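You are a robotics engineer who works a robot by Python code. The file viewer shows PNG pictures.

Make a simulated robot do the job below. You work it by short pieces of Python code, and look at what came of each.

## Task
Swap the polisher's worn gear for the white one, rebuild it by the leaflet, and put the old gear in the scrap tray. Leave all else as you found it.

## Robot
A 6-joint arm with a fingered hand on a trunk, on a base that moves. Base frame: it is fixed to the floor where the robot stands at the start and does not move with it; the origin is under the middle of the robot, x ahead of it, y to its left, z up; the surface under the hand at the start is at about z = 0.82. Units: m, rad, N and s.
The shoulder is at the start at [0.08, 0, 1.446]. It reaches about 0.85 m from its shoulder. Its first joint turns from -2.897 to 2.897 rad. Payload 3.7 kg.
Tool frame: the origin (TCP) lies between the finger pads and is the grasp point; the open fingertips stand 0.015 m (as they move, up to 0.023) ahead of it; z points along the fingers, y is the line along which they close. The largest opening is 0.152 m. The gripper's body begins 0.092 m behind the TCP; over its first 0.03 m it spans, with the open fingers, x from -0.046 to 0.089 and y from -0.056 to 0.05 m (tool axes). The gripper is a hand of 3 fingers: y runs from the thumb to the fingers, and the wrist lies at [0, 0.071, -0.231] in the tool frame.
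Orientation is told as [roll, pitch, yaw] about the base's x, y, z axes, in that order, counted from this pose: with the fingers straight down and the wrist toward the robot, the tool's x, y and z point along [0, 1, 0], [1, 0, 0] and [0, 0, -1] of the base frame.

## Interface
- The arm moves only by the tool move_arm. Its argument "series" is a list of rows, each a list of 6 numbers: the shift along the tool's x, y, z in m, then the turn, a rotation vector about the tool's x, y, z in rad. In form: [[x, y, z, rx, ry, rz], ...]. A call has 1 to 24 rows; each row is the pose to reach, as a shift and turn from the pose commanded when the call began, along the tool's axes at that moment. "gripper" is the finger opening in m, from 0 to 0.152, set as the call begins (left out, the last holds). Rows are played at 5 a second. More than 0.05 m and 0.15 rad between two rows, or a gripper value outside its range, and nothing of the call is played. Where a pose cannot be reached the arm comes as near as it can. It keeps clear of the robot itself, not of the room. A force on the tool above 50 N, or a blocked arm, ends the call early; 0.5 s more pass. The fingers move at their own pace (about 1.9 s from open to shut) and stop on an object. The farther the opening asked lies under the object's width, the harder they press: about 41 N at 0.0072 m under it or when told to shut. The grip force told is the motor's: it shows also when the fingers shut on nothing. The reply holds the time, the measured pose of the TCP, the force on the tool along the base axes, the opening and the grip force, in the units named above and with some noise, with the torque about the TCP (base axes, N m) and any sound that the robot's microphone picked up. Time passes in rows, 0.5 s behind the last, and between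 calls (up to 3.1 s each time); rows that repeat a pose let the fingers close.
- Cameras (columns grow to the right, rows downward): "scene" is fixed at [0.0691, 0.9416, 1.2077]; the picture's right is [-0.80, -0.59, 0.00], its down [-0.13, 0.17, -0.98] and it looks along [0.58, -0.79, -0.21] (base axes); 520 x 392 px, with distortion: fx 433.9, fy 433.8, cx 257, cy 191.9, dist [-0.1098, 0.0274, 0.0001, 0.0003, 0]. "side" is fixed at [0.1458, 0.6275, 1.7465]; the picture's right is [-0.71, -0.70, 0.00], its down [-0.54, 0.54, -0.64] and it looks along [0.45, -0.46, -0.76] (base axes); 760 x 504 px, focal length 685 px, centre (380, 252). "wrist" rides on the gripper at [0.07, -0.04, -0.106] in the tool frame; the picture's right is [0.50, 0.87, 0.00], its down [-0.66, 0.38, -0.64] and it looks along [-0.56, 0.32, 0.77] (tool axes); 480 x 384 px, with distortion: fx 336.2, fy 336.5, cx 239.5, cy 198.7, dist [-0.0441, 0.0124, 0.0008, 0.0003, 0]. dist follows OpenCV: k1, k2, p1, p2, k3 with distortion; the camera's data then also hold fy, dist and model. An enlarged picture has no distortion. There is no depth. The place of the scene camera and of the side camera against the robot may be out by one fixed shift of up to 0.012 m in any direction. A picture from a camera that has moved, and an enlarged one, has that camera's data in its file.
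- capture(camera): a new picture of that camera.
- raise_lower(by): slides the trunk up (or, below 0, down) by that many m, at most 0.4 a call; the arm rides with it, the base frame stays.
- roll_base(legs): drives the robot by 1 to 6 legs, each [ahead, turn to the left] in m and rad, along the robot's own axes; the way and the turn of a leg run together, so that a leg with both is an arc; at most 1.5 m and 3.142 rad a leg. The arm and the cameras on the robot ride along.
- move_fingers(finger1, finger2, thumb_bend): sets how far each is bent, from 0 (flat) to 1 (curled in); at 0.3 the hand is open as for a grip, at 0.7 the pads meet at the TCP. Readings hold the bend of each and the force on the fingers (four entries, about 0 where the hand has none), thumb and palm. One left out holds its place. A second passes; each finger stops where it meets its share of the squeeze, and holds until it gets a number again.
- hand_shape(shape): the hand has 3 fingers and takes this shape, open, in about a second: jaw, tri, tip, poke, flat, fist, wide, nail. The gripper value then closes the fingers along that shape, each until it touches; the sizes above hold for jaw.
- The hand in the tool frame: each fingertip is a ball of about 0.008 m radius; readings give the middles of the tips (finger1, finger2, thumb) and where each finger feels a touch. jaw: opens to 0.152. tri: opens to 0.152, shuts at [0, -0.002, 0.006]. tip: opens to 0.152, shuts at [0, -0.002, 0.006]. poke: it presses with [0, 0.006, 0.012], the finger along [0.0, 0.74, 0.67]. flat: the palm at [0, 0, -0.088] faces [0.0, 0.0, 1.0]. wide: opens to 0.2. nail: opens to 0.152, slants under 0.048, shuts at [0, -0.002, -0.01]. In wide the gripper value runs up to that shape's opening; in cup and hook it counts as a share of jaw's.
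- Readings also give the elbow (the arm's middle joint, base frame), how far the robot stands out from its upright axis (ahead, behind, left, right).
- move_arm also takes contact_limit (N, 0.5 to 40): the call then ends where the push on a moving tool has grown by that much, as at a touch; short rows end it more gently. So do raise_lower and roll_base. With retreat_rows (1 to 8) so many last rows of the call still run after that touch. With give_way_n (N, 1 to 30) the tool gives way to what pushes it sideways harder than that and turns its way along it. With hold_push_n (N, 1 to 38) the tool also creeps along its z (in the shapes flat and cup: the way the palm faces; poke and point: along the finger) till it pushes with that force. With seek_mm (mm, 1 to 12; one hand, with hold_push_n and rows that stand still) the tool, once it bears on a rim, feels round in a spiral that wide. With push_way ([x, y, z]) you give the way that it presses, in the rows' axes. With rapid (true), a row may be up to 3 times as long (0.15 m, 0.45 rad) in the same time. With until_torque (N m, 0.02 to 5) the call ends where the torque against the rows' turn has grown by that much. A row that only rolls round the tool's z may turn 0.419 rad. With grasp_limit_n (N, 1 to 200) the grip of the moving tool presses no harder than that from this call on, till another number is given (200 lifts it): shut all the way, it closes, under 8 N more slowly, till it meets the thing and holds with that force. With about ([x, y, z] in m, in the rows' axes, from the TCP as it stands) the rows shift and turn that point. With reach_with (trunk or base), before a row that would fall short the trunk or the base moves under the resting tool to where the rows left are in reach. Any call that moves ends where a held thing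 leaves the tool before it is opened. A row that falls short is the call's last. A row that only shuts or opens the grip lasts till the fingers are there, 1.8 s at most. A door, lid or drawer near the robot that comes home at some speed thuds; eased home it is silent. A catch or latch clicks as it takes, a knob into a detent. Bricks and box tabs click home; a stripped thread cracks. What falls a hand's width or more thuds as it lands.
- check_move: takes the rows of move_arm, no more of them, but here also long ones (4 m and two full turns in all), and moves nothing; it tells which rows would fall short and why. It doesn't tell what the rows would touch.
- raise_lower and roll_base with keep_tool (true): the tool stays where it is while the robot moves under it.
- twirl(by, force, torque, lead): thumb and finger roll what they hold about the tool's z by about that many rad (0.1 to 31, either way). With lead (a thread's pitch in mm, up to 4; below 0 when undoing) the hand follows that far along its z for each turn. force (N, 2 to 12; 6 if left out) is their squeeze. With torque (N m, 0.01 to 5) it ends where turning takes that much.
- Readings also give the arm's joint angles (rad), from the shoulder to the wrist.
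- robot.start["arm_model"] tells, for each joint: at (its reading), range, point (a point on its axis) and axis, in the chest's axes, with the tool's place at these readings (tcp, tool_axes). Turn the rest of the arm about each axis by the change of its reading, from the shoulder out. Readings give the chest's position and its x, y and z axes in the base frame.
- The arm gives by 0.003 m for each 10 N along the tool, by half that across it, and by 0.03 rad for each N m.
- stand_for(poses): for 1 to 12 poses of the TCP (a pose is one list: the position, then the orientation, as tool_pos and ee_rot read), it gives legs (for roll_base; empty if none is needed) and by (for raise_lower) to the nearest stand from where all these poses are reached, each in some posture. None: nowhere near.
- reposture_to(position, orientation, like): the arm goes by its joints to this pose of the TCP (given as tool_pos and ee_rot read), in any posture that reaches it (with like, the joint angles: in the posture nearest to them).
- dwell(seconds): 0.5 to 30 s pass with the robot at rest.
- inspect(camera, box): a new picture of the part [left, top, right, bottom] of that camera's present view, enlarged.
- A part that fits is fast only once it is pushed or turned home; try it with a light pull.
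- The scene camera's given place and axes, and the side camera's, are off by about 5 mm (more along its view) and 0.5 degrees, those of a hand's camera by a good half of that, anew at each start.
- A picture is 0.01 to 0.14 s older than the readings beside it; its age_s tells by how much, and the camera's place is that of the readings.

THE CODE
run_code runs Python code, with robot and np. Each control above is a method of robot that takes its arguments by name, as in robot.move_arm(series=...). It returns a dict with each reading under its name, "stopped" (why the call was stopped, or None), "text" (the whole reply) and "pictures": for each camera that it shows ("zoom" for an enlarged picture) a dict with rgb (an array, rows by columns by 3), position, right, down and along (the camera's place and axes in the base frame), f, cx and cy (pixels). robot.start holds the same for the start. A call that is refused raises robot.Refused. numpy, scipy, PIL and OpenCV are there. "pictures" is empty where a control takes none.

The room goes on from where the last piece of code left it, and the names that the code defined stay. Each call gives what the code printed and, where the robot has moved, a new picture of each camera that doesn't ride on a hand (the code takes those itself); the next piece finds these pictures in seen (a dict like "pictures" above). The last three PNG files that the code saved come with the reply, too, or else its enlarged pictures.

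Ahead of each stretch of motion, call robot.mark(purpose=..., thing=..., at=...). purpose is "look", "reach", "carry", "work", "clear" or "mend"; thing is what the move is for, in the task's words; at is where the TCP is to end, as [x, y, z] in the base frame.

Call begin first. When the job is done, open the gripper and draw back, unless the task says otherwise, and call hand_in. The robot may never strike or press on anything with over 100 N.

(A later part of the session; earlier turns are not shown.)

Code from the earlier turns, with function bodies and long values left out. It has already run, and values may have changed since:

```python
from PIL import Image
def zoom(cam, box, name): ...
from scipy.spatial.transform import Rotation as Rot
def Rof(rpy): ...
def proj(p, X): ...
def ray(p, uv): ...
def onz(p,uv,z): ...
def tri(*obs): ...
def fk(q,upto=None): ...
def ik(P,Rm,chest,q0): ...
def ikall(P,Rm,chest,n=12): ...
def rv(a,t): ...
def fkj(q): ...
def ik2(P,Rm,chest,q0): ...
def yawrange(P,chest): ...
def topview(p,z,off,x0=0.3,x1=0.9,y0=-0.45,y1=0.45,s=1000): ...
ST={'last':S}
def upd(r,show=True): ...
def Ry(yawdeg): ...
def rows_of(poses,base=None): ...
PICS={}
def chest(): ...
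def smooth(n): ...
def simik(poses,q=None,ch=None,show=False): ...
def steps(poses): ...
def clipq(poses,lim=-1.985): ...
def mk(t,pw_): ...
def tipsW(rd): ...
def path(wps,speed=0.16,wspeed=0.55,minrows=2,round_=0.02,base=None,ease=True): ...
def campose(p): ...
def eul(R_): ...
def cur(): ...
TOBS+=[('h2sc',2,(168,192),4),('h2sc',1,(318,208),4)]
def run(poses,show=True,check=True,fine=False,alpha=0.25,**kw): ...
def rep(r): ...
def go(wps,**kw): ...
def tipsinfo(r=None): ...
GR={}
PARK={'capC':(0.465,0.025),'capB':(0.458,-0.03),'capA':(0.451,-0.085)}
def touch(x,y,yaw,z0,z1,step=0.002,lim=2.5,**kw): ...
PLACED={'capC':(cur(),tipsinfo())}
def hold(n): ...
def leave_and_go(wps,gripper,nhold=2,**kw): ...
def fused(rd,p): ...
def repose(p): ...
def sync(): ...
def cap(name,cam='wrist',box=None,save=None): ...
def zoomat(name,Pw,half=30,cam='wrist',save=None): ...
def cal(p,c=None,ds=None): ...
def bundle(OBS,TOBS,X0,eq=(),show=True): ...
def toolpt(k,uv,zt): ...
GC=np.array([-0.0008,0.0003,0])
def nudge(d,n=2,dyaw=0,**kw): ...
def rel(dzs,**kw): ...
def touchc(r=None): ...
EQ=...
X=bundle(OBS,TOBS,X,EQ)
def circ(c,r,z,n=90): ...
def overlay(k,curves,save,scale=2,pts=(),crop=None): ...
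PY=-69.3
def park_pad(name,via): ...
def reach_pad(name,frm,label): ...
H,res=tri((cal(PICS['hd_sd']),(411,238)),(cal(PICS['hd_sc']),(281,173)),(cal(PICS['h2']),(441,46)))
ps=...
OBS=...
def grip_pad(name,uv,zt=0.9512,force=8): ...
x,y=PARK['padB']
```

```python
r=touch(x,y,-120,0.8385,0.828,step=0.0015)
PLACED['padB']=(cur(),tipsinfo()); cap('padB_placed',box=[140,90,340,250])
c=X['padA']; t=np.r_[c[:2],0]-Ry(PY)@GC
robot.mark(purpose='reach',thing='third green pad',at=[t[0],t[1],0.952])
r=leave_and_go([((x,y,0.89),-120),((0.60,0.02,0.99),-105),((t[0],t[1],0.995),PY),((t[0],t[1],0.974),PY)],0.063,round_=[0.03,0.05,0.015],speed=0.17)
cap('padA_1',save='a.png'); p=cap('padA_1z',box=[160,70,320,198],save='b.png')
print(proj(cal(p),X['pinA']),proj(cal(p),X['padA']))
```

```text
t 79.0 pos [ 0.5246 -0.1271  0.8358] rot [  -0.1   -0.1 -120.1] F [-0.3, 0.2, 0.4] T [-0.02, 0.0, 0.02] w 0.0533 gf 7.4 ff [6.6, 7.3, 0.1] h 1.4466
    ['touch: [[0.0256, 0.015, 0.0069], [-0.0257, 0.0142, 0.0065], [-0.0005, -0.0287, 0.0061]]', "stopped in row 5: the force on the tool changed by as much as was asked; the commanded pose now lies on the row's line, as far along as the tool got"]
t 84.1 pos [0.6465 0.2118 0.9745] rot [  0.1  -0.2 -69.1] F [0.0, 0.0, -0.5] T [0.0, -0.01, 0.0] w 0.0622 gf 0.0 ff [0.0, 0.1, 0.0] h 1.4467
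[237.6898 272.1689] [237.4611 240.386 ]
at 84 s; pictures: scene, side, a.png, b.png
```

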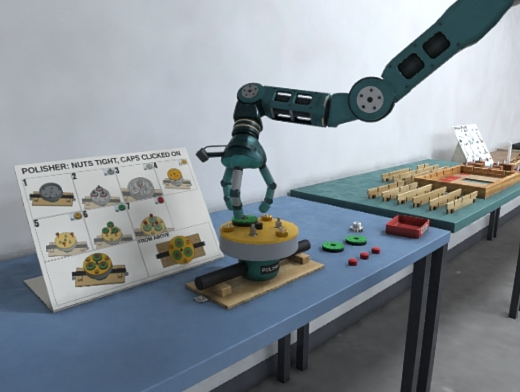

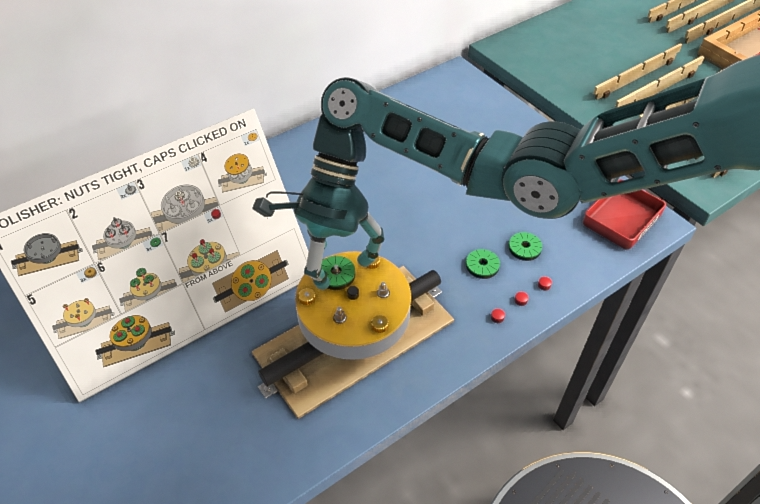

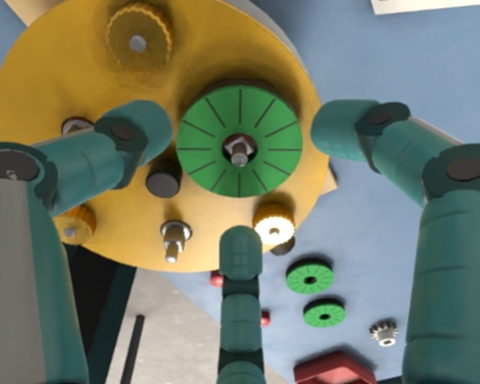

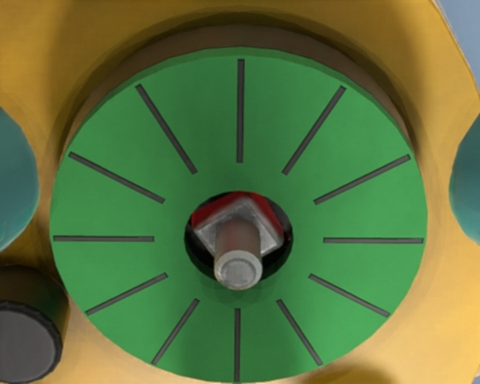

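```python
OBS+=[('padA_1z','pinA',(238,269),1.5),('padA_1z','padA',(238.5,240),1),('padA_1','n1',(138,44),0.6),('padA_1','n2',(274,232),0.6),('padA_1','n3',(70,233),0.7),('padA_1','knob',(162,185),0.7),('padA_1','pinC',(171,258),0.7),('padA_1','gtop',(388,342),0.7)]
cap('tray_sd','side',box=[570,165,690,262],save='b.png'); cap('tray_sc','scene',box=[375,200,445,253],save='c.png')
grip_pad('padA',(238.5,240))
r=None
robot.mark(purpose='carry',thing='third green pad',at=[0.45,-0.168,0.834])
r=rel((0.002,0.006,0.011,0.017,0.025,0.033,0.04),contact_limit=8)
print(tipsinfo(),touchc())
```

```text
[ 0.      0.0006 -0.0225]
t 85.6 pos [0.6457 0.2129 0.9513] rot [  0.2  -0.2 -69.2] F [-0.1, -0.1, -0.4] T [0.01, -0.03, 0.0] w 0.0622 gf 0.0 ff [0.0, 0.0, 0.0] h 1.4467
t 86.8 pos [0.6455 0.213  0.9511] rot [  0.2  -0.2 -69.2] F [0.3, 1.0, 0.1] T [0.02, -0.02, 0.0] w 0.0534 gf 7.7 ff [6.9, 6.9, 0.0] h 1.4467
    ['mean force: [0.1, -0.08, 0.03]', 'touch: [[0.0247, 0.0162, 0.0061], [-0.0259, 0.0146, 0.0061], [0.0002, -0.0273, 0.0061]]']
(array([-0.    ,  0.0014]), np.float64(0.0344), array([0.0057, 0.0059, 0.0056]), array([0.646 , 0.2117, 0.9453])) (array([-0.0002,  0.0016]), np.float64(0.0289), array([0.0061, 0.0061, 0.0061]))
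t 89.2 pos [0.6461 0.2121 0.992 ] rot [  0.1  -0.1 -69.2] F [0.2, 0.2, -1.0] T [-0.01, -0.03, -0.01] w 0.0534 gf 7.7 ff [7.5, 7.8, 0.1] h 1.4467
    ['touch: [[0.0253, 0.0156, 0.0053], [-0.0258, 0.0151, 0.0059], [0.0, -0.0277, 0.0053]]']
(array([-0.0001,  0.0014]), np.float64(0.0344), array([0.0053, 0.0059, 0.0056]), array([0.6465, 0.2108, 0.9864])) (array([-0.0001,  0.0014]), np.float64(0.0291), array([0.0053, 0.0059, 0.0053]))
at 89 s; pictures: scene, side, b.png, c.png, a.png
```

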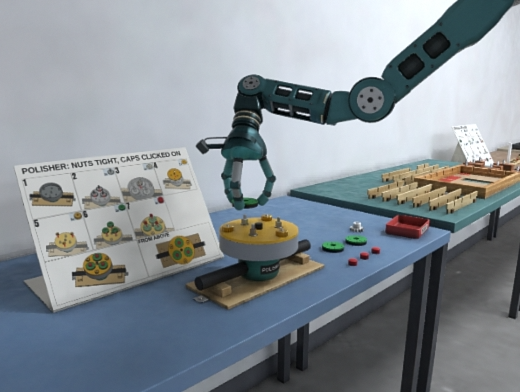

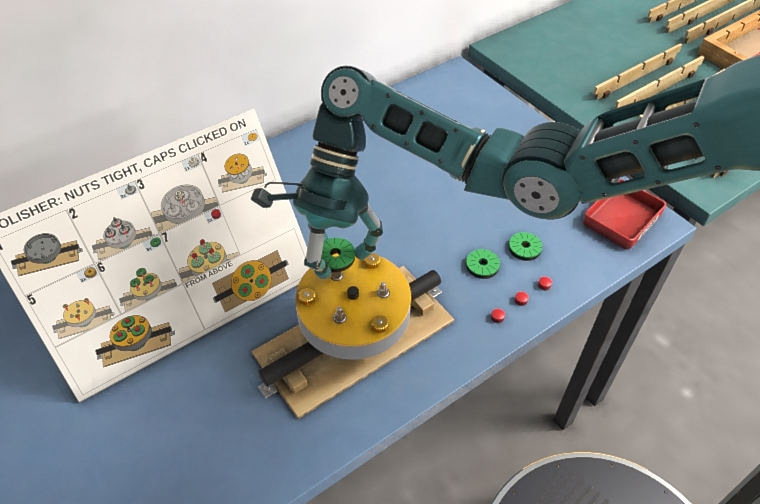

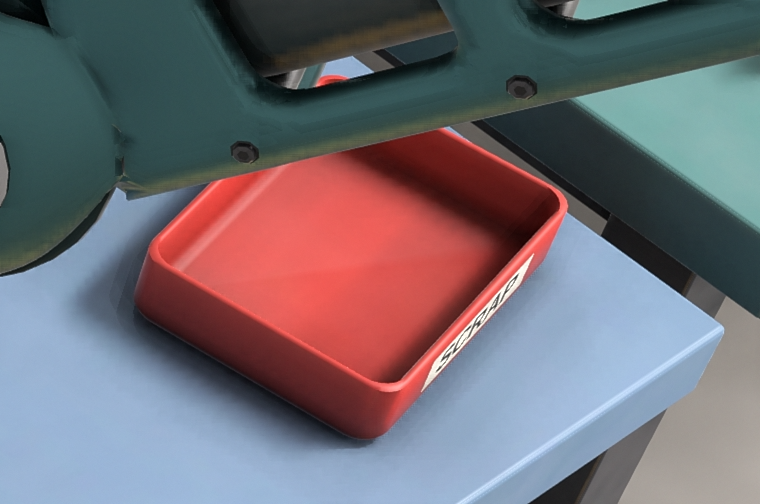

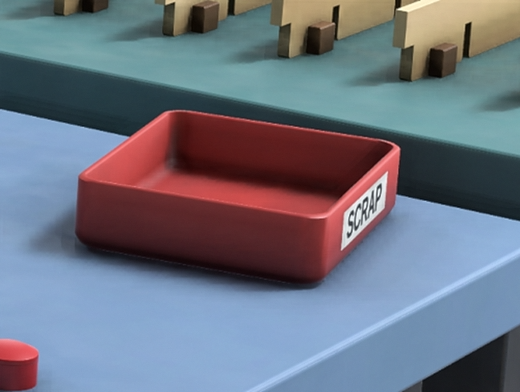

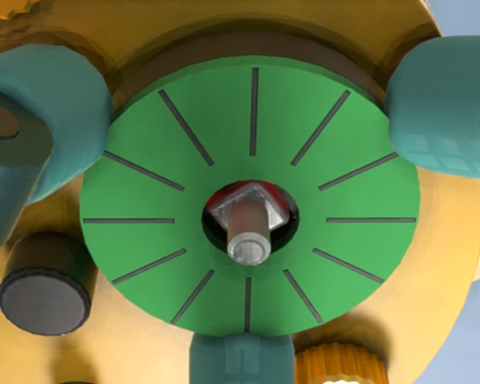

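```python
X=bundle(OBS,TOBS,X,EQ)
for a_,b_ in (((150,248),(80,178)),((392,391),(325,216)),((567,202),(399,146))):
    print(tri((cal(PICS['tray_sd']),a_),(cal(PICS['tray_sc']),b_)))
print(onz(cal(PICS['tray_sc']),(170,111),0.85), onz(cal(PICS['tray_sd']),(330,76),0.85))
```

```text
scene [-0.003  -0.0063  0.0038 -0.0006  0.0001  0.0002] [0.0025 0.0027 0.0037 0.0029 0.0026 0.0033]
side [-0.0025 -0.002   0.0013  0.0062  0.0062 -0.0057] [0.0034 0.0037 0.0034 0.0036 0.0032 0.003 ]
wrist [-0.0012  0.0009 -0.0013  0.0013  0.0014 -0.0003] [0.0005 0.0005 0.0005 0.0022 0.0021 0.002 ]
capA [0.6457 0.2118 0.9613] [0.0004 0.0004 0.0004]
capB [0.5862 0.2606 0.9612] [0.0004 0.0004 0.0004]
capC [0.5736 0.1846 0.9613] [0.0004 0.0004 0.0004]
gtop [ 0.5681 -0.2307  0.8457] [0.0007 0.0014 0.0012]
knob [0.6018 0.2191 0.9471] [0.0003 0.0003 0.0004]
n1 [0.6444 0.2715 0.9487] [0.0004 0.0004 0.0004]
n2 [0.6254 0.1559 0.9487] [0.0004 0.0004 0.0004]
n3 [0.5352 0.2301 0.9488] [0.0004 0.0004 0.0003]
padA [0.6457 0.2118 0.9502] [0.0004 0.0004 0.0003]
padB [0.586  0.2606 0.9504] [0.0004 0.0004 0.0004]
padC [0.5735 0.1847 0.9501] [0.0003 0.0004 0.0003]
pinA [0.6456 0.2119 0.9586] [0.0004 0.0004 0.0004]
pinB [0.586  0.2606 0.9586] [0.0004 0.0004 0.0004]
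pinC [0.5735 0.1849 0.9586] [0.0004 0.0004 0.0003]
big res [('h1z2', 'capB', array([-0.2,  2.4])), ('zd', 'padC', array([ 0.1, -2.2])), ('h2b', 'knob', array([0.7, 1.8])), ('b1k', 'knob', array([-0.8,  1.6])), ('g2z', 'padC', array([0.3, 1.6])), ('padA_1', 'n2', array([-0.3,  1.6])), ('padA_1', 'knob', array([ 1.9, -1.7])), ('h1sc', 1, array([-0.9, -1.7]))]
{0.0: [-0.2, -0.0, 0.2], 1.8: [0.2, 0.2, -0.3], 7.2: [-0.1, 0.6, 0.3], 8.5: [-0.2, 0.4, -0.8], 14.8: [0.2, -0.0, -0.2], 23.9: [0.5, -0.2, 0.1], 28.1: [-0.0, -0.6, -0.0], 37.7: [-0.3, -0.2, 0.4], 43.2: [0.1, -0.0, -0.0], 53.8: [0.2, 0.4, 0.2], 68.4: [-0.2, -0.7, 0.2], 84.1: [-0.1, 0.2, 0.5]}
(array([ 0.487 , -0.2532,  0.85  ]), array([0.0001, 0.0001]))
(array([ 0.3903, -0.253 ,  0.852 ]), array([0.0007, 0.0007]))
(array([ 0.3951, -0.3773,  0.8504]), array([0.0003, 0.0003]))
[ 0.4915 -0.3764  0.85  ] [ 0.49  -0.374  0.85 ]
at 89 s; pictures: none, as the robot has not moved
```

```python
PARK['padA']=(0.45,-0.168); x,y=PARK['padA']
r=go([((0.57,0.0,0.992),-110),((x,y,0.90),-140),((x,y,0.841),-140)],round_=[0.07,0.04],speed=0.16)
assert '-' not in ST['last']['touch']
r=touch(x,y,-140,0.8385,0.828,step=0.0015)
PLACED['padA']=(cur(),tipsinfo()); cap('padA_placed',box=[140,90,340,250],save='a.png')
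zoomat('stud_sc',X['n3'],15,'scene',save='b.png'); zoomat('lid_sc',X['knob'],50,'scene',save='c.png')
```

```text
t 93.6 pos [ 0.4501 -0.1685  0.8398] rot [  -0.3    0.2 -139.8] F [-0.3, 0.4, 0.3] T [0.0, -0.01, -0.02] w 0.0542 gf 8.0 ff [7.6, 7.3, 0.1] h 1.4467
    ['touch: [[0.0241, 0.0163, 0.0047], [-0.026, 0.0152, 0.0052], [-0.0002, -0.0271, 0.0059]]']
t 95.1 pos [ 0.4508 -0.1672  0.835 ] rot [  -0.2    0.2 -139.8] F [-0.7, 0.1, 0.6] T [-0.02, -0.05, 0.0] w 0.0541 gf 7.5 ff [8.2, 6.9, 0.0] h 1.4467
    ['touch: [[0.0256, 0.0154, 0.0063], [-0.0258, 0.0162, 0.0058], [0.0004, -0.0266, 0.0062]]', "stopped in row 5: the force on the tool changed by as much as was asked; the commanded pose now lies on the row's line, as far along as the tool got"]
at 95 s; pictures: scene, side, a.png, b.png, c.png
```

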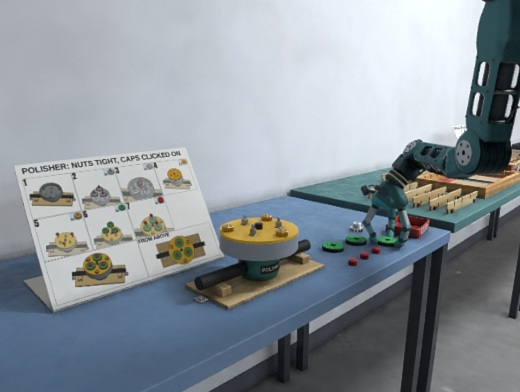

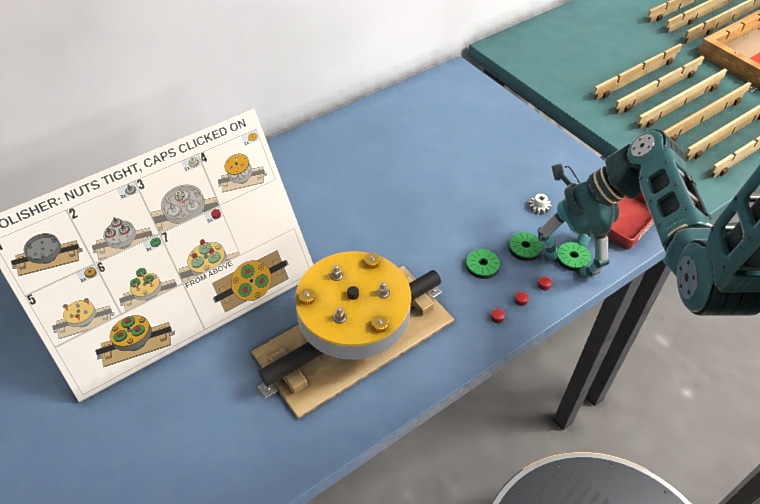

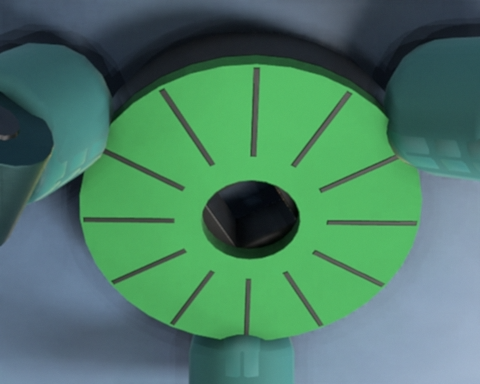

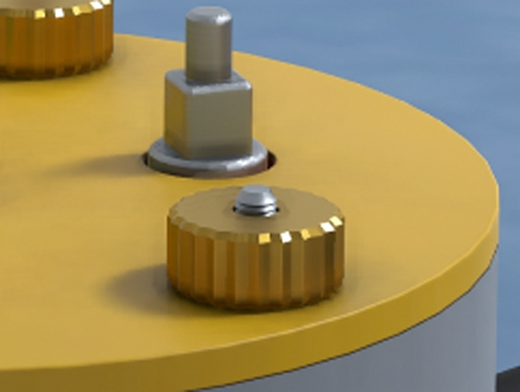

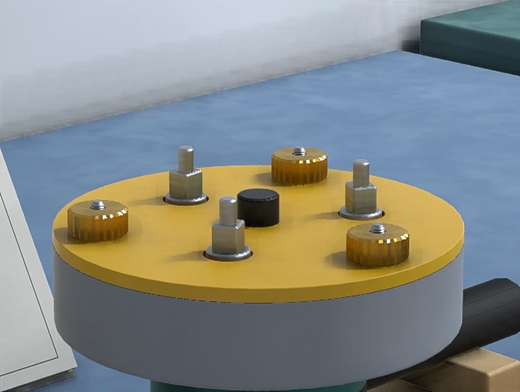

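```python
n=X['n2']; NY=-125
t=np.r_[n[:2],0]-Ry(NY)@GC
robot.mark(purpose='reach',thing='first nut',at=[t[0],t[1],0.951])
r=leave_and_go([((x,y,0.89),-140),((0.56,0.0,0.99),-130),((t[0],t[1],0.995),NY)],0.064,round_=[0.03,0.06],speed=0.18)
r=upd(robot.hand_shape(shape='tip'),False); rep(r); print(r['fingertips'],r['bend'])
```

```text
t 100.0 pos [0.6274 0.156  0.9937] rot [   0.2   -0.3 -125.3] F [0.6, -0.2, 1.0] T [0.02, 0.0, 0.0] w 0.0647 gf 0.1 ff [0.1, 0.1, 0.0] h 1.4467
t 100.9 pos [0.6268 0.1556 0.9931] rot [   0.2   -0.1 -125.3] F [0.3, -0.2, -0.7] T [0.0, 0.0, 0.02] w 0.1417 gf 0.1 ff [0.1, 0.1, 0.0] h 1.4467
[[0.0716, 0.0421, 0.0068], [-0.0721, 0.0423, 0.0064], [0.0008, -0.0827, 0.0057]] [0.31, 0.31, 0.33]
at 101 s; pictures: scene, side
```

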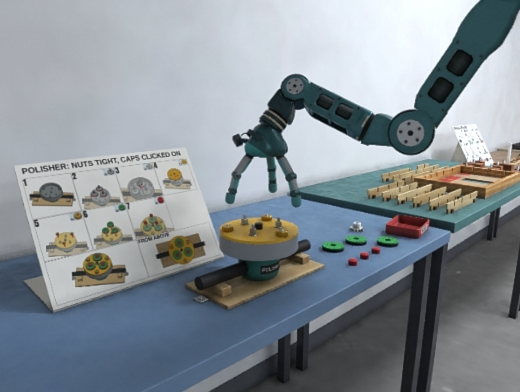

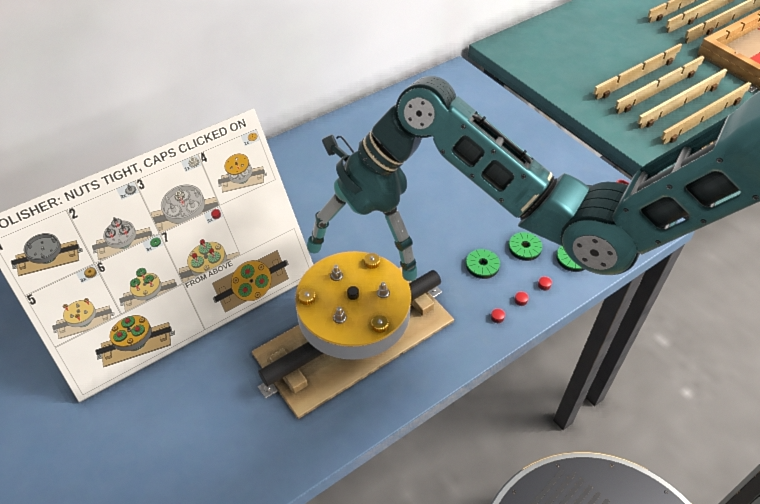

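```python
ps=path([((t[0],t[1],0.966),NY)],base=ST['cmd'],minrows=8)
r=run(ps,gripper=0.035)
print(r['fingertips'],r['bend'],tipsinfo())
cap('n2_1',save='a.png'); p=cap('n2_1z',box=[180,100,300,196],save='b.png'); zoomat('n2_1sc',X['n2']+[0,0,0.01],35,'scene',save='c.png')
print(proj(cal(p),X['n2']))
```

```text
t 103.2 pos [0.6277 0.1554 0.9646] rot [   0.2   -0.1 -125.3] F [-0.4, -0.6, 0.1] T [0.0, 0.02, -0.01] w 0.0385 gf 0.0 ff [0.0, 0.0, 0.0] h 1.4467
[[0.0231, 0.0137, 0.0058], [-0.0231, 0.013, 0.0061], [-0.0004, -0.0272, 0.0068]] [0.6, 0.61, 0.59] (array([ 0.0002, -0.0003]), np.float64(0.0269), array([0.0058, 0.0061, 0.0068]), array([0.628 , 0.1556, 0.9584]))
[240.551  254.0866]
at 103 s; pictures: scene, side, a.png, b.png, c.png
```

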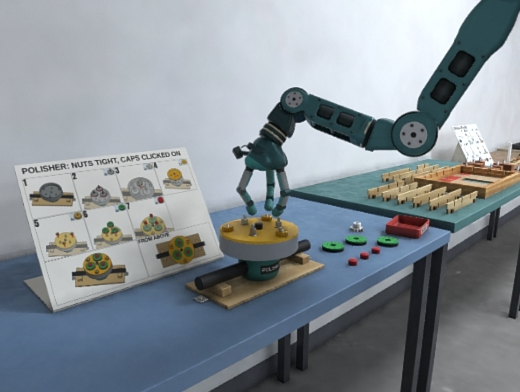

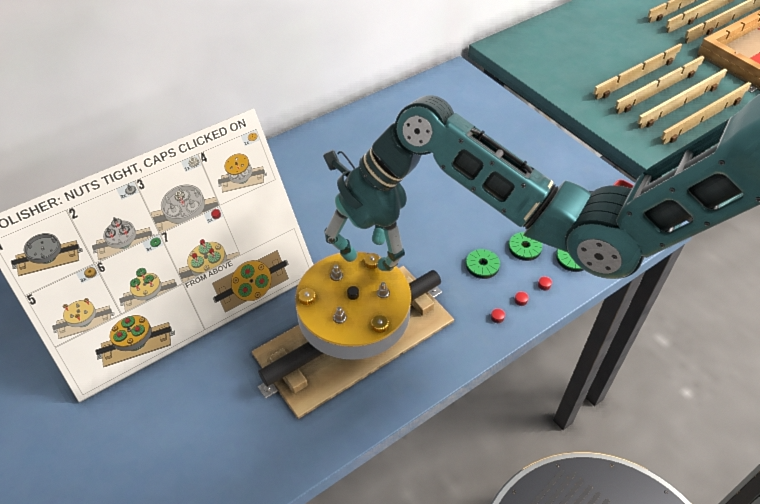

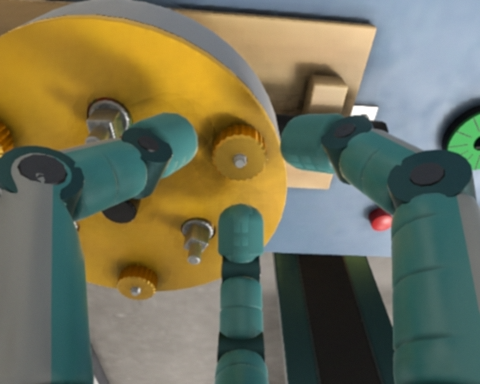

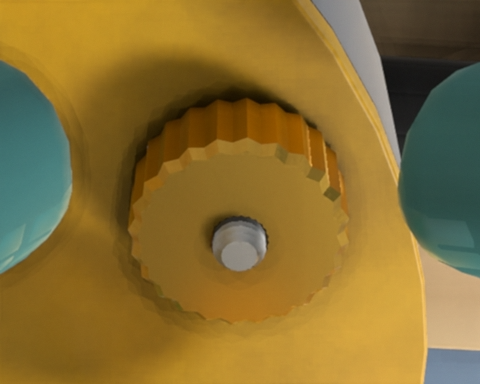

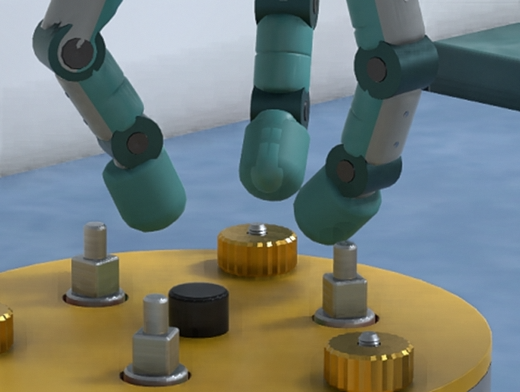

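```python
OBS+=[('n2_1z','n2',(239,255.5),2)]
zoomat('thr_w',X['n3'],15,'wrist',save='a.png'); p=zoomat('thr_sc',X['n3'],8,'scene',save='b.png')
print(p['f']/np.dot(X['n3']-p['position'],p['along'])/1000,'px/mm')
zoomat('leaf5',onz(cal(PICS['zd']),(0,0),0.9),30,'side')
cap('leaf1','side',box=[95,205,145,260],save='c.png')
```

```text
7.160128187724594 px/mm
at 103 s; pictures: a.png, b.png, c.png
```

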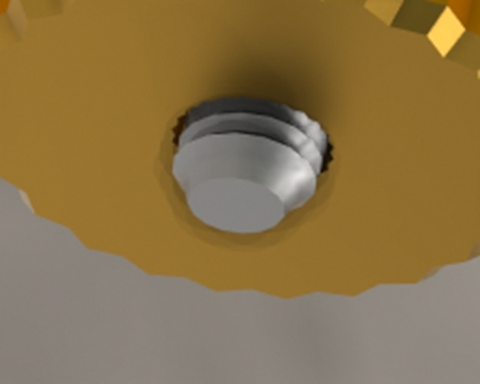

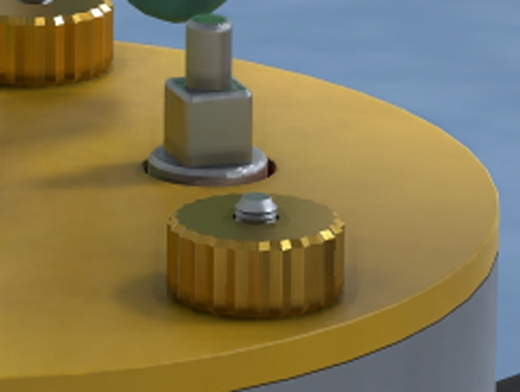

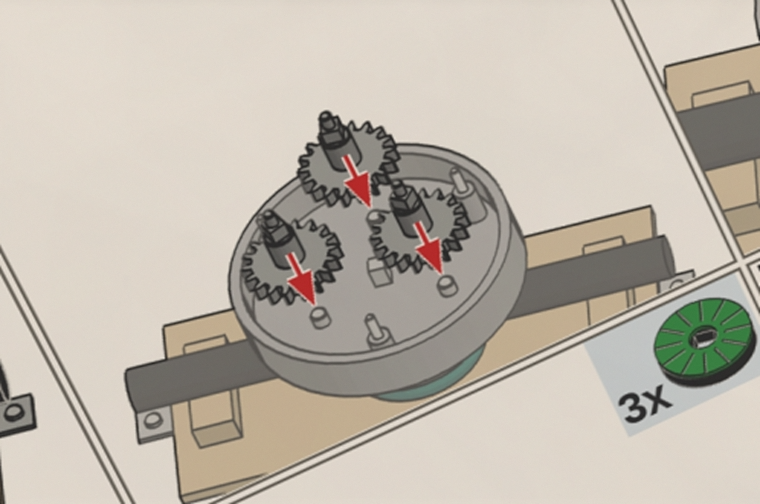

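```python
def down_to_lid(k,uv,z_end=0.9465,opening=None,zobj=None):
    zobj=X['n2'][2] if zobj is None else zobj
    d=onz(cal(PICS[k]),uv,zobj)-cur()[0]-cur()[1]@GC; print(d)
    Pa,Ra=cur()
    zs=[z for z in (Pa[2]-0.004,Pa[2]-0.008) if z>0.954]+list(np.arange(0.9535,z_end,-0.001))
    poses=[(np.r_[Pa[:2]+d[:2]*min(1,(i+1)/2),z],Ra) for i,z in enumerate(zs)]
    kw={} if opening is None else dict(gripper=opening)
    return run(poses,fine=True,contact_limit=2,**kw)
r=down_to_lid('n2_1z',(239,255.5),opening=0.032)
print(tipsinfo()); zoomat('n2_2sc',X['n2'],35,'scene',save='c.png'); cap('n2_2z',box=[160,110,320,238],save='b.png')
```

```text
[-0.0016  0.0005 -0.0159]
t 105.4 pos [0.6253 0.1559 0.949 ] rot [   0.1   -0.  -125.3] F [-0.5, -0.2, 4.7] T [-0.02, 0.04, 0.06] w 0.0331 gf 0.1 ff [0.1, 0.0, 0.0] h 1.4464
(array([0.0001, 0.0006]), np.float64(0.0244), array([0.0058, 0.0062, 0.0063]), array([0.6251, 0.1553, 0.9429]))
at 105 s; pictures: scene, side, c.png, b.png
```

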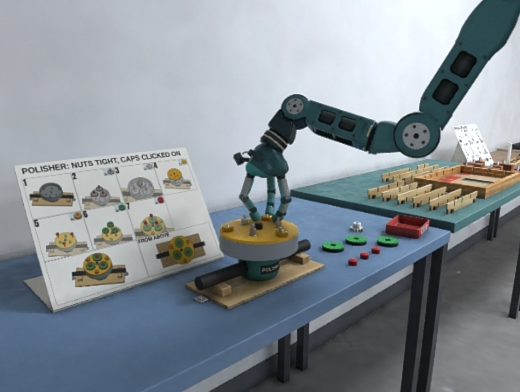

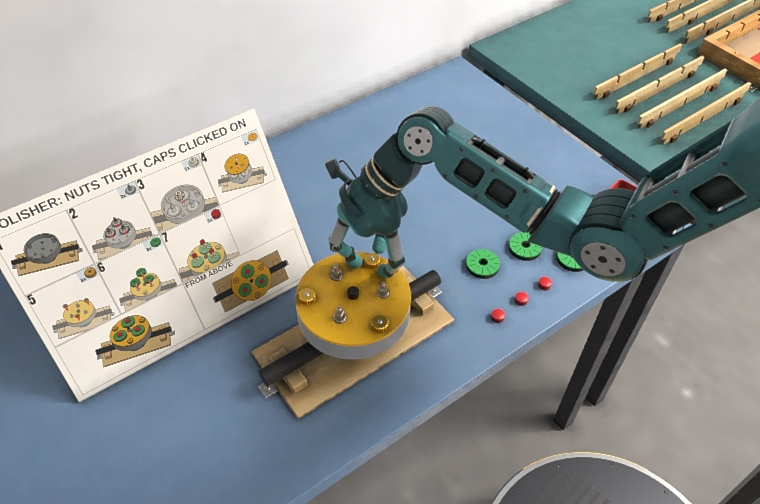

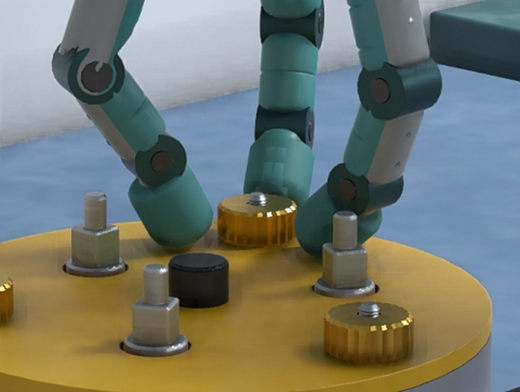

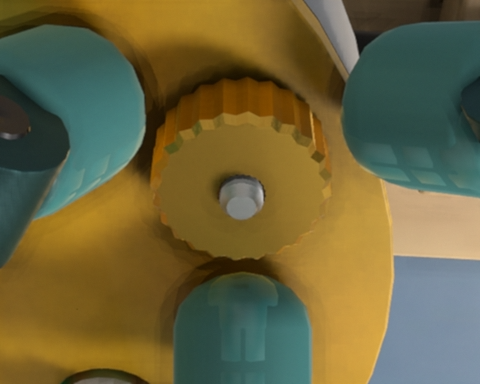

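```python
robot.mark(purpose='work',thing='first nut',at=[0.6253,0.1559,0.962])
r=rel((0.002,))
def twirl(**kw):
    r=upd(robot.twirl(**kw),False); ST['cmd']=cur(); rep(r); return r
r=twirl(by=-6.3,force=8,lead=-1.0)
print(tipsinfo()); zoomat('n2_3sc',X['n2'],35,'scene',save='c.png'); cap('n2_3z',box=[160,110,320,238],save='b.png')
```

```text
t 106.0 pos [0.6253 0.1551 0.9495] rot [   0.1   -0.2 -125.2] F [0.0, 0.7, 2.4] T [0.03, 0.01, 0.0] w 0.0329 gf 0.0 ff [0.0, 0.0, 0.0] h 1.4462
t 160.4 pos [0.6261 0.1551 0.9503] rot [  0.3   0.1 -64.1] F [0.0, -0.5, 0.1] T [-0.03, 0.0, 0.03] w 0.0273 gf 0.1 ff [0.0, 0.0, 0.0] h 1.4465
    ['mean force: [0.16, -0.06, -0.31]', 'fingers rolled: -6.301', 'strokes: 6']
(array([-0.0002,  0.0002]), np.float64(0.0221), array([0.0058, 0.0058, 0.0064]), array([0.6261, 0.1549, 0.9443]))
at 160 s; pictures: scene, side, c.png, b.png
```

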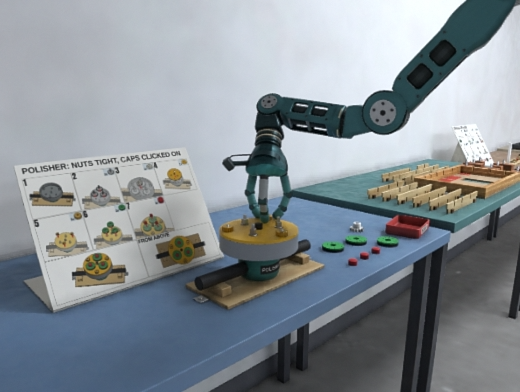

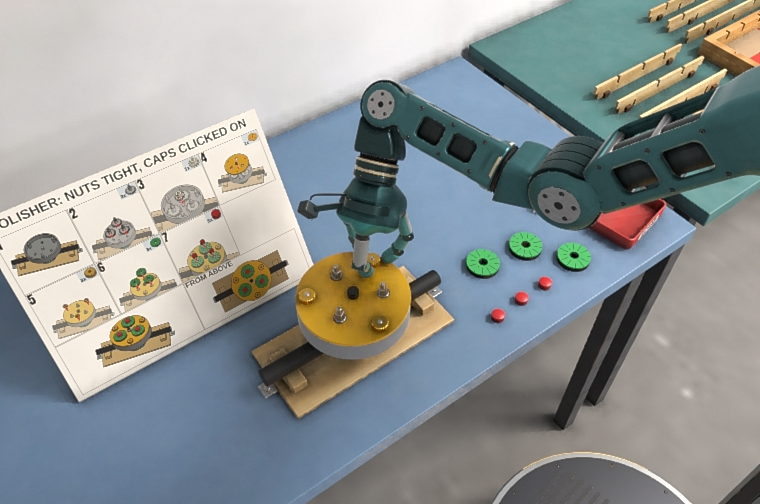

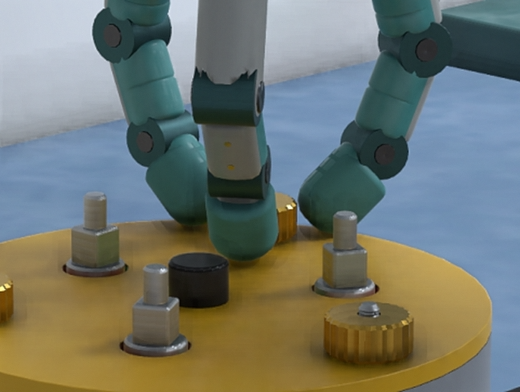

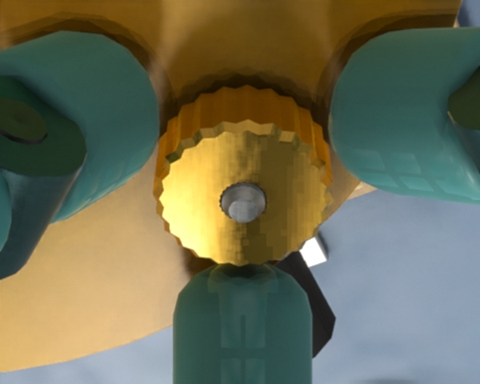

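```python
import time
print(ST['last']['text'])
p=cap('n2_3zz',box=[201,140,281,204],save='a.png')
n=X['n2']
def ov(k,ztop,save):
    overlay(k,[circ(n,0.0125,ztop-0.0008),circ(n,0.0031,ztop),circ(n,0.002,n[2])],save)
zoomat('n2_3sd',n,25,'side',save='c.png')
Image.fromarray(PICS['n2_2z']['rgb'][90:282,123:363]).resize((480,384),Image.BICUBIC).save('b.png')
```

```text
clock: 160.4
tool_pos: [0.6255, 0.1554, 0.9499]
ee_rot: [0.004, 0.002, -1.118]
contact_force: [0.0, -0.5, 0.1]
mean force: [0.16, -0.06, -0.31]
wrist_torque: [-0.03, 0.0, 0.03]
grip_width: 0.0273
gripper_force: 0.1
shape: tip
bend: [0.63, 0.63, 0.63]
finger forces: [0.0, 0.0, 0.0, 0.0, 0.0, 0.0]
fingertips: [[0.0193, 0.0106, 0.0058], [-0.0191, 0.0115, 0.0058], [-0.0001, -0.0219, 0.0064]]
joint angles: [-0.188, 0.597, 0.0, 1.098, 0.7, -1.829, 1.445]
elbow: [0.3985, 0.0445, 1.1851]
trunk travel left (down, up): [-0.807, 0.033]
robot x, y, heading: [0.0984, -0.0009, 0.001]
stands out: [0.608, 0.268, 0.304, 0.304]
chest position: [0.1003, -0.0006, 1.4465]
chest axes: [[1.0, 0.0, 0.0], [0.0, 1.0, 0.0], [0.0, 0.0, 1.0]]
fingers rolled: -6.301
strokes: 6
at 160 s; pictures: a.png, c.png, b.png
```

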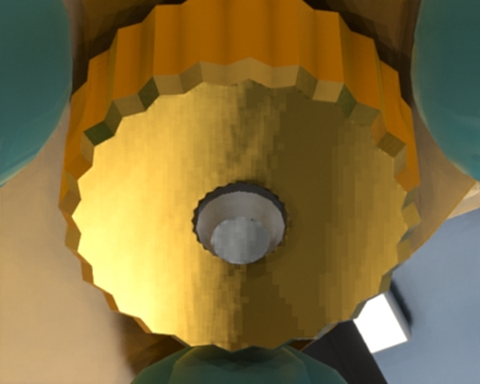

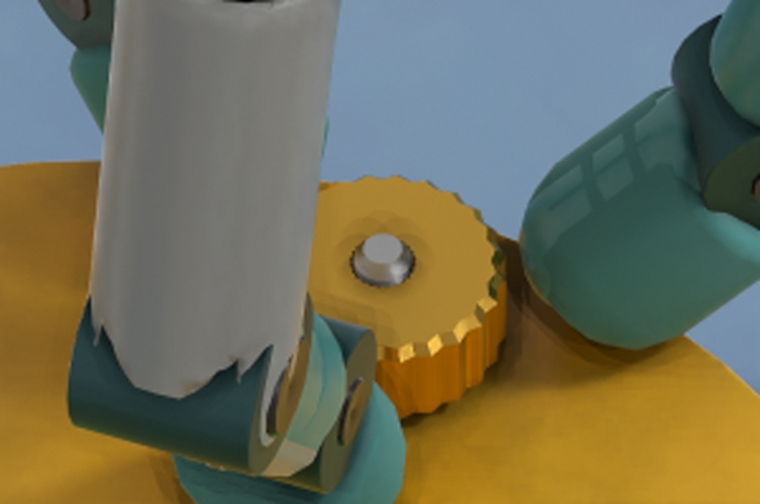

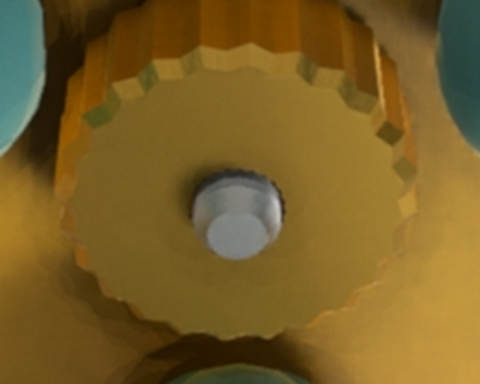

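```python
def yawtable(P):
    out=[]; q=np.array([-0.3,0.6,0,1.1,0.5,-1.4,2.4])
    for yaw in range(-160,21,10):
        q,e=ik2(np.array(P),Ry(yaw),chest(),q)
        out.append((yaw,round(q[3],2),round(q[5],2),round(q[6],2)) if e<1e-3 else (yaw,'x'))
        if e>1e-3: break
    return out
for k in ('n1','n2','n3'): print(k,[tuple(float(v) if not isinstance(v,str) else v for v in o) for o in yawtable(np.r_[X[k][:2],0.953])])
```

```text
n1 [(-160.0, 1.21, -1.07, 3.38), (-150.0, 1.22, -1.06, 3.15), (-140.0, 1.21, -1.07, 2.92), (-130.0, 1.19, -1.1, 2.7), (-120.0, 1.15, -1.15, 2.49), (-110.0, 1.1, -1.21, 2.3), (-100.0, 1.03, -1.28, 2.11), (-90.0, 0.94, -1.36, 1.93), (-80.0, 0.83, -1.43, 1.75), (-70.0, 0.7, -1.49, 1.57), (-60.0, 0.48, -1.51, 1.36), (-50.0, 'x')]
n2 [(-160.0, 1.57, -1.19, 3.13), (-150.0, 1.56, -1.21, 2.92), (-140.0, 1.54, -1.24, 2.72), (-130.0, 1.52, -1.3, 2.53), (-120.0, 1.48, -1.37, 2.34), (-110.0, 1.43, -1.44, 2.17), (-100.0, 1.37, -1.53, 2.01), (-90.0, 1.3, -1.62, 1.86), (-80.0, 1.23, -1.71, 1.7), (-70.0, 1.15, -1.79, 1.55), (-60.0, 1.07, -1.87, 1.39), (-50.0, 0.98, -1.94, 1.23), (-40.0, 0.89, -2.0, 1.06), (-30.0, 0.8, -2.05, 0.88), (-20.0, 0.71, -2.08, 0.7), (-10.0, 0.63, -2.09, 0.52), (0.0, 0.55, -2.09, 0.34), (10.0, 0.49, -2.09, 0.16), (20.0, 0.47, -2.09, -0.01)]
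n3 [(-160.0, 1.76, -1.28, 3.4), (-150.0, 1.77, -1.26, 3.2), (-140.0, 1.77, -1.27, 3.0), (-130.0, 1.76, -1.29, 2.8), (-120.0, 1.74, -1.34, 2.61), (-110.0, 1.71, -1.41, 2.43), (-100.0, 1.67, -1.49, 2.26), (-90.0, 1.62, -1.58, 2.11), (-80.0, 1.57, -1.67, 1.96), (-70.0, 1.51, -1.76, 1.81), (-60.0, 1.45, -1.86, 1.67), (-50.0, 1.39, -1.95, 1.52), (-40.0, 1.33, -2.03, 1.37), (-30.0, 1.27, -2.11, 1.21), (-20.0, 1.21, -2.18, 1.05), (-10.0, 1.16, -2.24, 0.87), (0.0, 1.11, -2.3, 0.68), (10.0, 1.08, -2.33, 0.48), (20.0, 1.05, -2.36, 0.28)]
at 160 s; pictures: none, as the robot has not moved
```

```python
def rollrows(deg,dz=0.0,peak=0.3,pre=1,dxy=(0,0),post=0):
    """deg: yaw change (deg, + = anticlockwise from above). dz: rise, put in the first slow row."""
    a=np.radians(abs(deg)); n=3
    while True:
        u=np.linspace(0,1,n+1)[1:]; s=0.8*smooth(n)+0.2*u; st=np.diff(np.r_[0,s])*a
        if st.max()<=peak and st[0]<0.145: break
        n+=1
    Pc,Rc=ST['cmd']; sh=Rc.T@np.array([dxy[0],dxy[1],dz])
    rows=[[0.0]*6]*pre+[[float(sh[0]),float(sh[1]),float(sh[2]),0.0,0.0,float(-np.radians(deg)*k)] for k in s]
    return rows+[rows[-1]]*post
def raw(rows,show=True,**kw):
    r=upd(robot.move_arm(series=rows,**kw),False)
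    Pc,Rc=ST['cmd']; row=rows[-1]
    if r['stopped']: ST['cmd']=cur()
    else: ST['cmd']=(Pc+Rc@np.array(row[:3]),Rc@Rot.from_rotvec(row[3:]).as_matrix())
    if show: rep(r)
    return r
def cyaw(): return eul(ST['cmd'][1])[2]
t0=time.time()
for i in range(2):
    r=raw(rollrows(-148-cyaw(),dz=-0.0008 if i else 0,pre=0 if i==0 else 1),gripper=0.031)
    if i==0: cap('n2_4z',box=[160,110,320,238],save='a.png')
    r=raw(rollrows(100,dz=0.0011),gripper=0.0,grasp_limit_n=9)
    print(touchc() if '-' not in r['touch'] else r['touch'])
print(time.time()-t0)
cap('n2_5zz',box=[201,140,281,204],save='b.png')
```

```text
t 162.5 pos [0.6252 0.156  0.9505] rot [   0.1    0.3 -148.2] F [-0.5, 0.1, 0.4] T [-0.01, 0.01, -0.01] w 0.0297 gf 0.1 ff [0.0, 0.1, 0.0] h 1.4465
t 165.9 pos [0.6257 0.1549 0.9506] rot [  0.3   0.2 -48. ] F [-0.4, -0.3, -0.5] T [0.0, -0.02, -0.05] w 0.0203 gf 5.7 ff [5.8, 5.8, 0.0] h 1.4465
    ['touch: [[0.0115, 0.0049, 0.0061], [-0.0095, 0.0059, 0.0054], [-0.0011, -0.0119, 0.0055]]']
(array([ 0.0007, -0.0002]), np.float64(0.0119), array([0.0061, 0.0054, 0.0055]))
t 169.8 pos [0.626  0.1563 0.9502] rot [  -0.3    0.2 -147.9] F [0.0, -0.8, 0.3] T [0.01, -0.01, 0.0] w 0.03 gf 0.0 ff [0.1, 0.1, 0.1] h 1.4465
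t 173.7 pos [0.6264 0.1554 0.9512] rot [  0.3   0.1 -48.1] F [-1.4, 0.5, -0.6] T [0.03, -0.03, -0.04] w 0.0197 gf 6.6 ff [5.2, 5.1, 0.0] h 1.4465
    ['touch: [[0.0098, 0.0051, 0.0056], [-0.0101, 0.0055, 0.0054], [0.0004, -0.0121, 0.0065]]']
(array([-0.0003, -0.0006]), np.float64(0.0116), array([0.0056, 0.0054, 0.0065]))
25.157971620559692
at 174 s; pictures: scene, side, a.png, b.png
```

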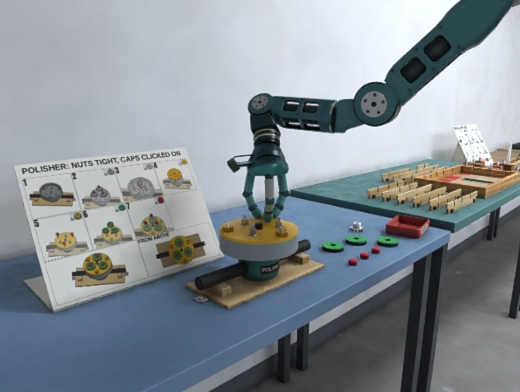

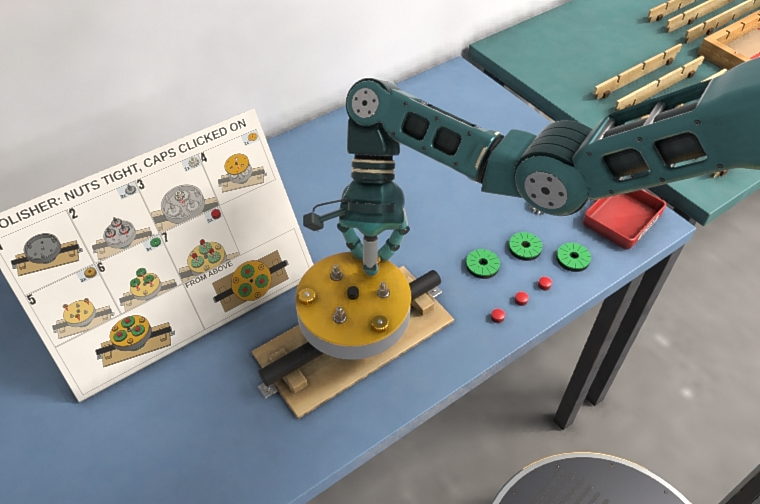

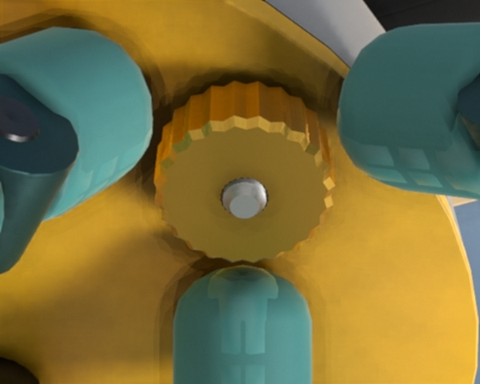

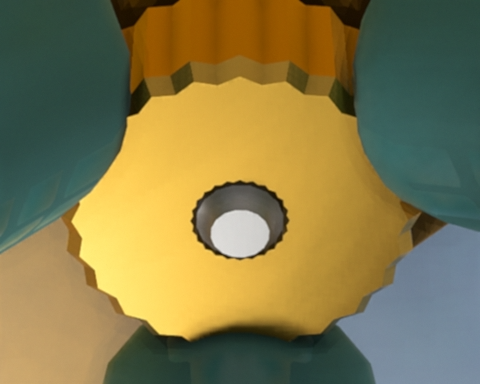

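```python
NUT={'n2':dict(turn=560.0,z0=0.9500)}
def strokes(name,n,y0,y1,lead=0.001,pull=0.002,stop_free=True,peak=0.33):
    N=NUT[name]
    for i in range(n):
        rise=N['turn']/360*lead
        zg=N['z0']+max(0,rise-0.0025)
        rows=rollrows(y0-cyaw(),dz=zg-ST['cmd'][0][2],peak=0.41,pre=1)
        r1=raw(rows,False,gripper=0.030)
        rows=rollrows(y1-y0,dz=pull,peak=peak,pre=1,post=1 if pull>0.001 else 0)
        r=raw(rows,False,gripper=0.0,grasp_limit_n=9)
        N['turn']+=y1-y0
        mf=r.get('mean force',r['contact_force'])
        print(r1['clock'],r['clock'],'turns %.2f'%(N['turn']/360),'z',r['tool_pos'][2],'F',mf,'Tz',r['wrist_torque'][2],'w',r['grip_width'],'gf',r['gripper_force'],r.get('heard'),r['stopped'] or '',r1['stopped'] or '')
        if r['stopped'] or r1['stopped'] or '-' in r.get('touch',['-']): break
        if stop_free and pull>0.001 and mf[2]>-0.7: print('free?'); break
print(ST['cmd'][0])
strokes('n2',4,-148,-48)
cap('n2_6zz',box=[201,140,281,204],save='b.png'); zoomat('n2_6sc',X['n2'],25,'scene',save='c.png')
```

```text
[0.6261 0.1551 0.9517]
177.2 180.1 turns 1.83 z 0.9499 F [2.2, 0.3, -2.1] Tz -0.03 w 0.0196 gf 9.5 None  
182.8 185.7 turns 2.11 z 0.9514 F [1.7, 0.2, -1.8] Tz -0.05 w 0.0222 gf 8.6 None  
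188.4 191.2 turns 2.39 z 0.9509 F [0.0, -0.6, -2.1] Tz -0.01 w 0.0235 gf 8.8 None  
193.8 196.6 turns 2.67 z 0.9515 F [1.5, -1.8, -3.6] Tz -0.04 w 0.0225 gf 9.2 None
at 197 s; pictures: scene, side, b.png, c.png
```

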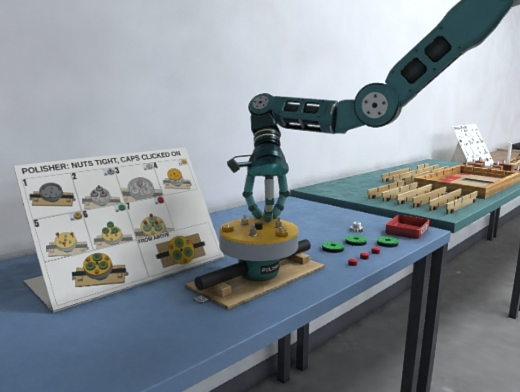

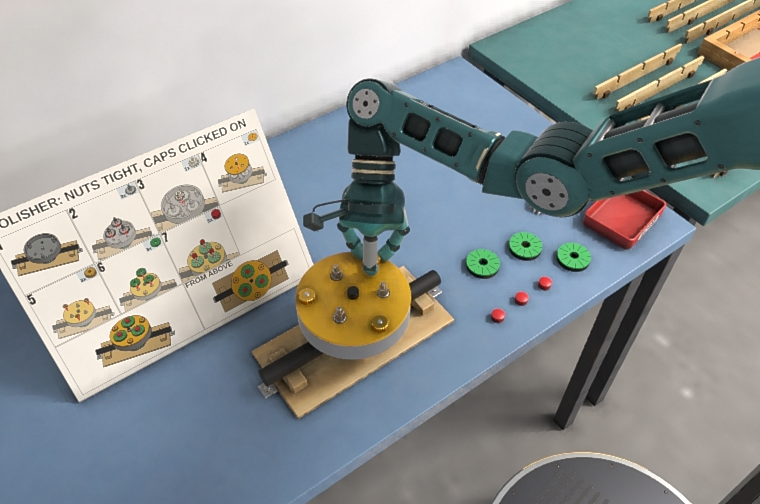

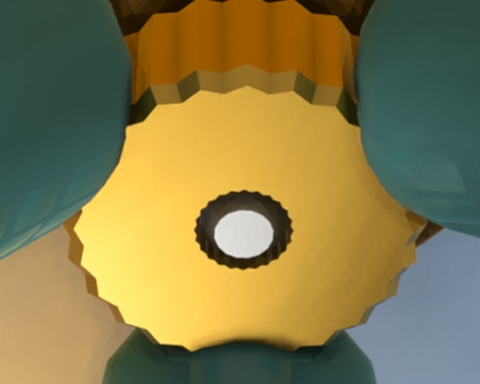

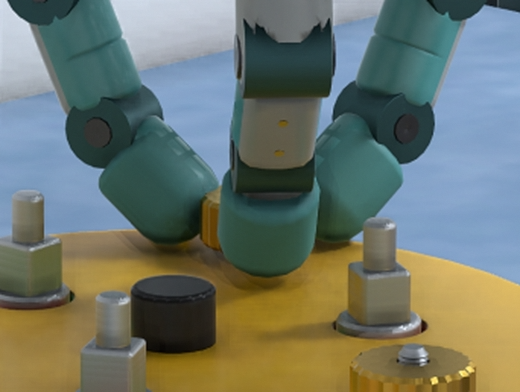

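```python
strokes('n2',12,-148,-48)
cap('n2_7zz',box=[201,140,281,204],save='b.png'); zoomat('n2_7sc',X['n2'],25,'scene',save='c.png')
```

```text
200.1 202.9 turns 2.94 z 0.9503 F [0.3, -1.1, -2.8] Tz -0.02 w 0.0194 gf 9.0 None  
205.8 208.9 turns 3.22 z 0.953 F [0.6, -0.8, -0.2] Tz 0.0 w 0.0188 gf 9.2 None  
free?
at 209 s; pictures: scene, side, b.png, c.png
```

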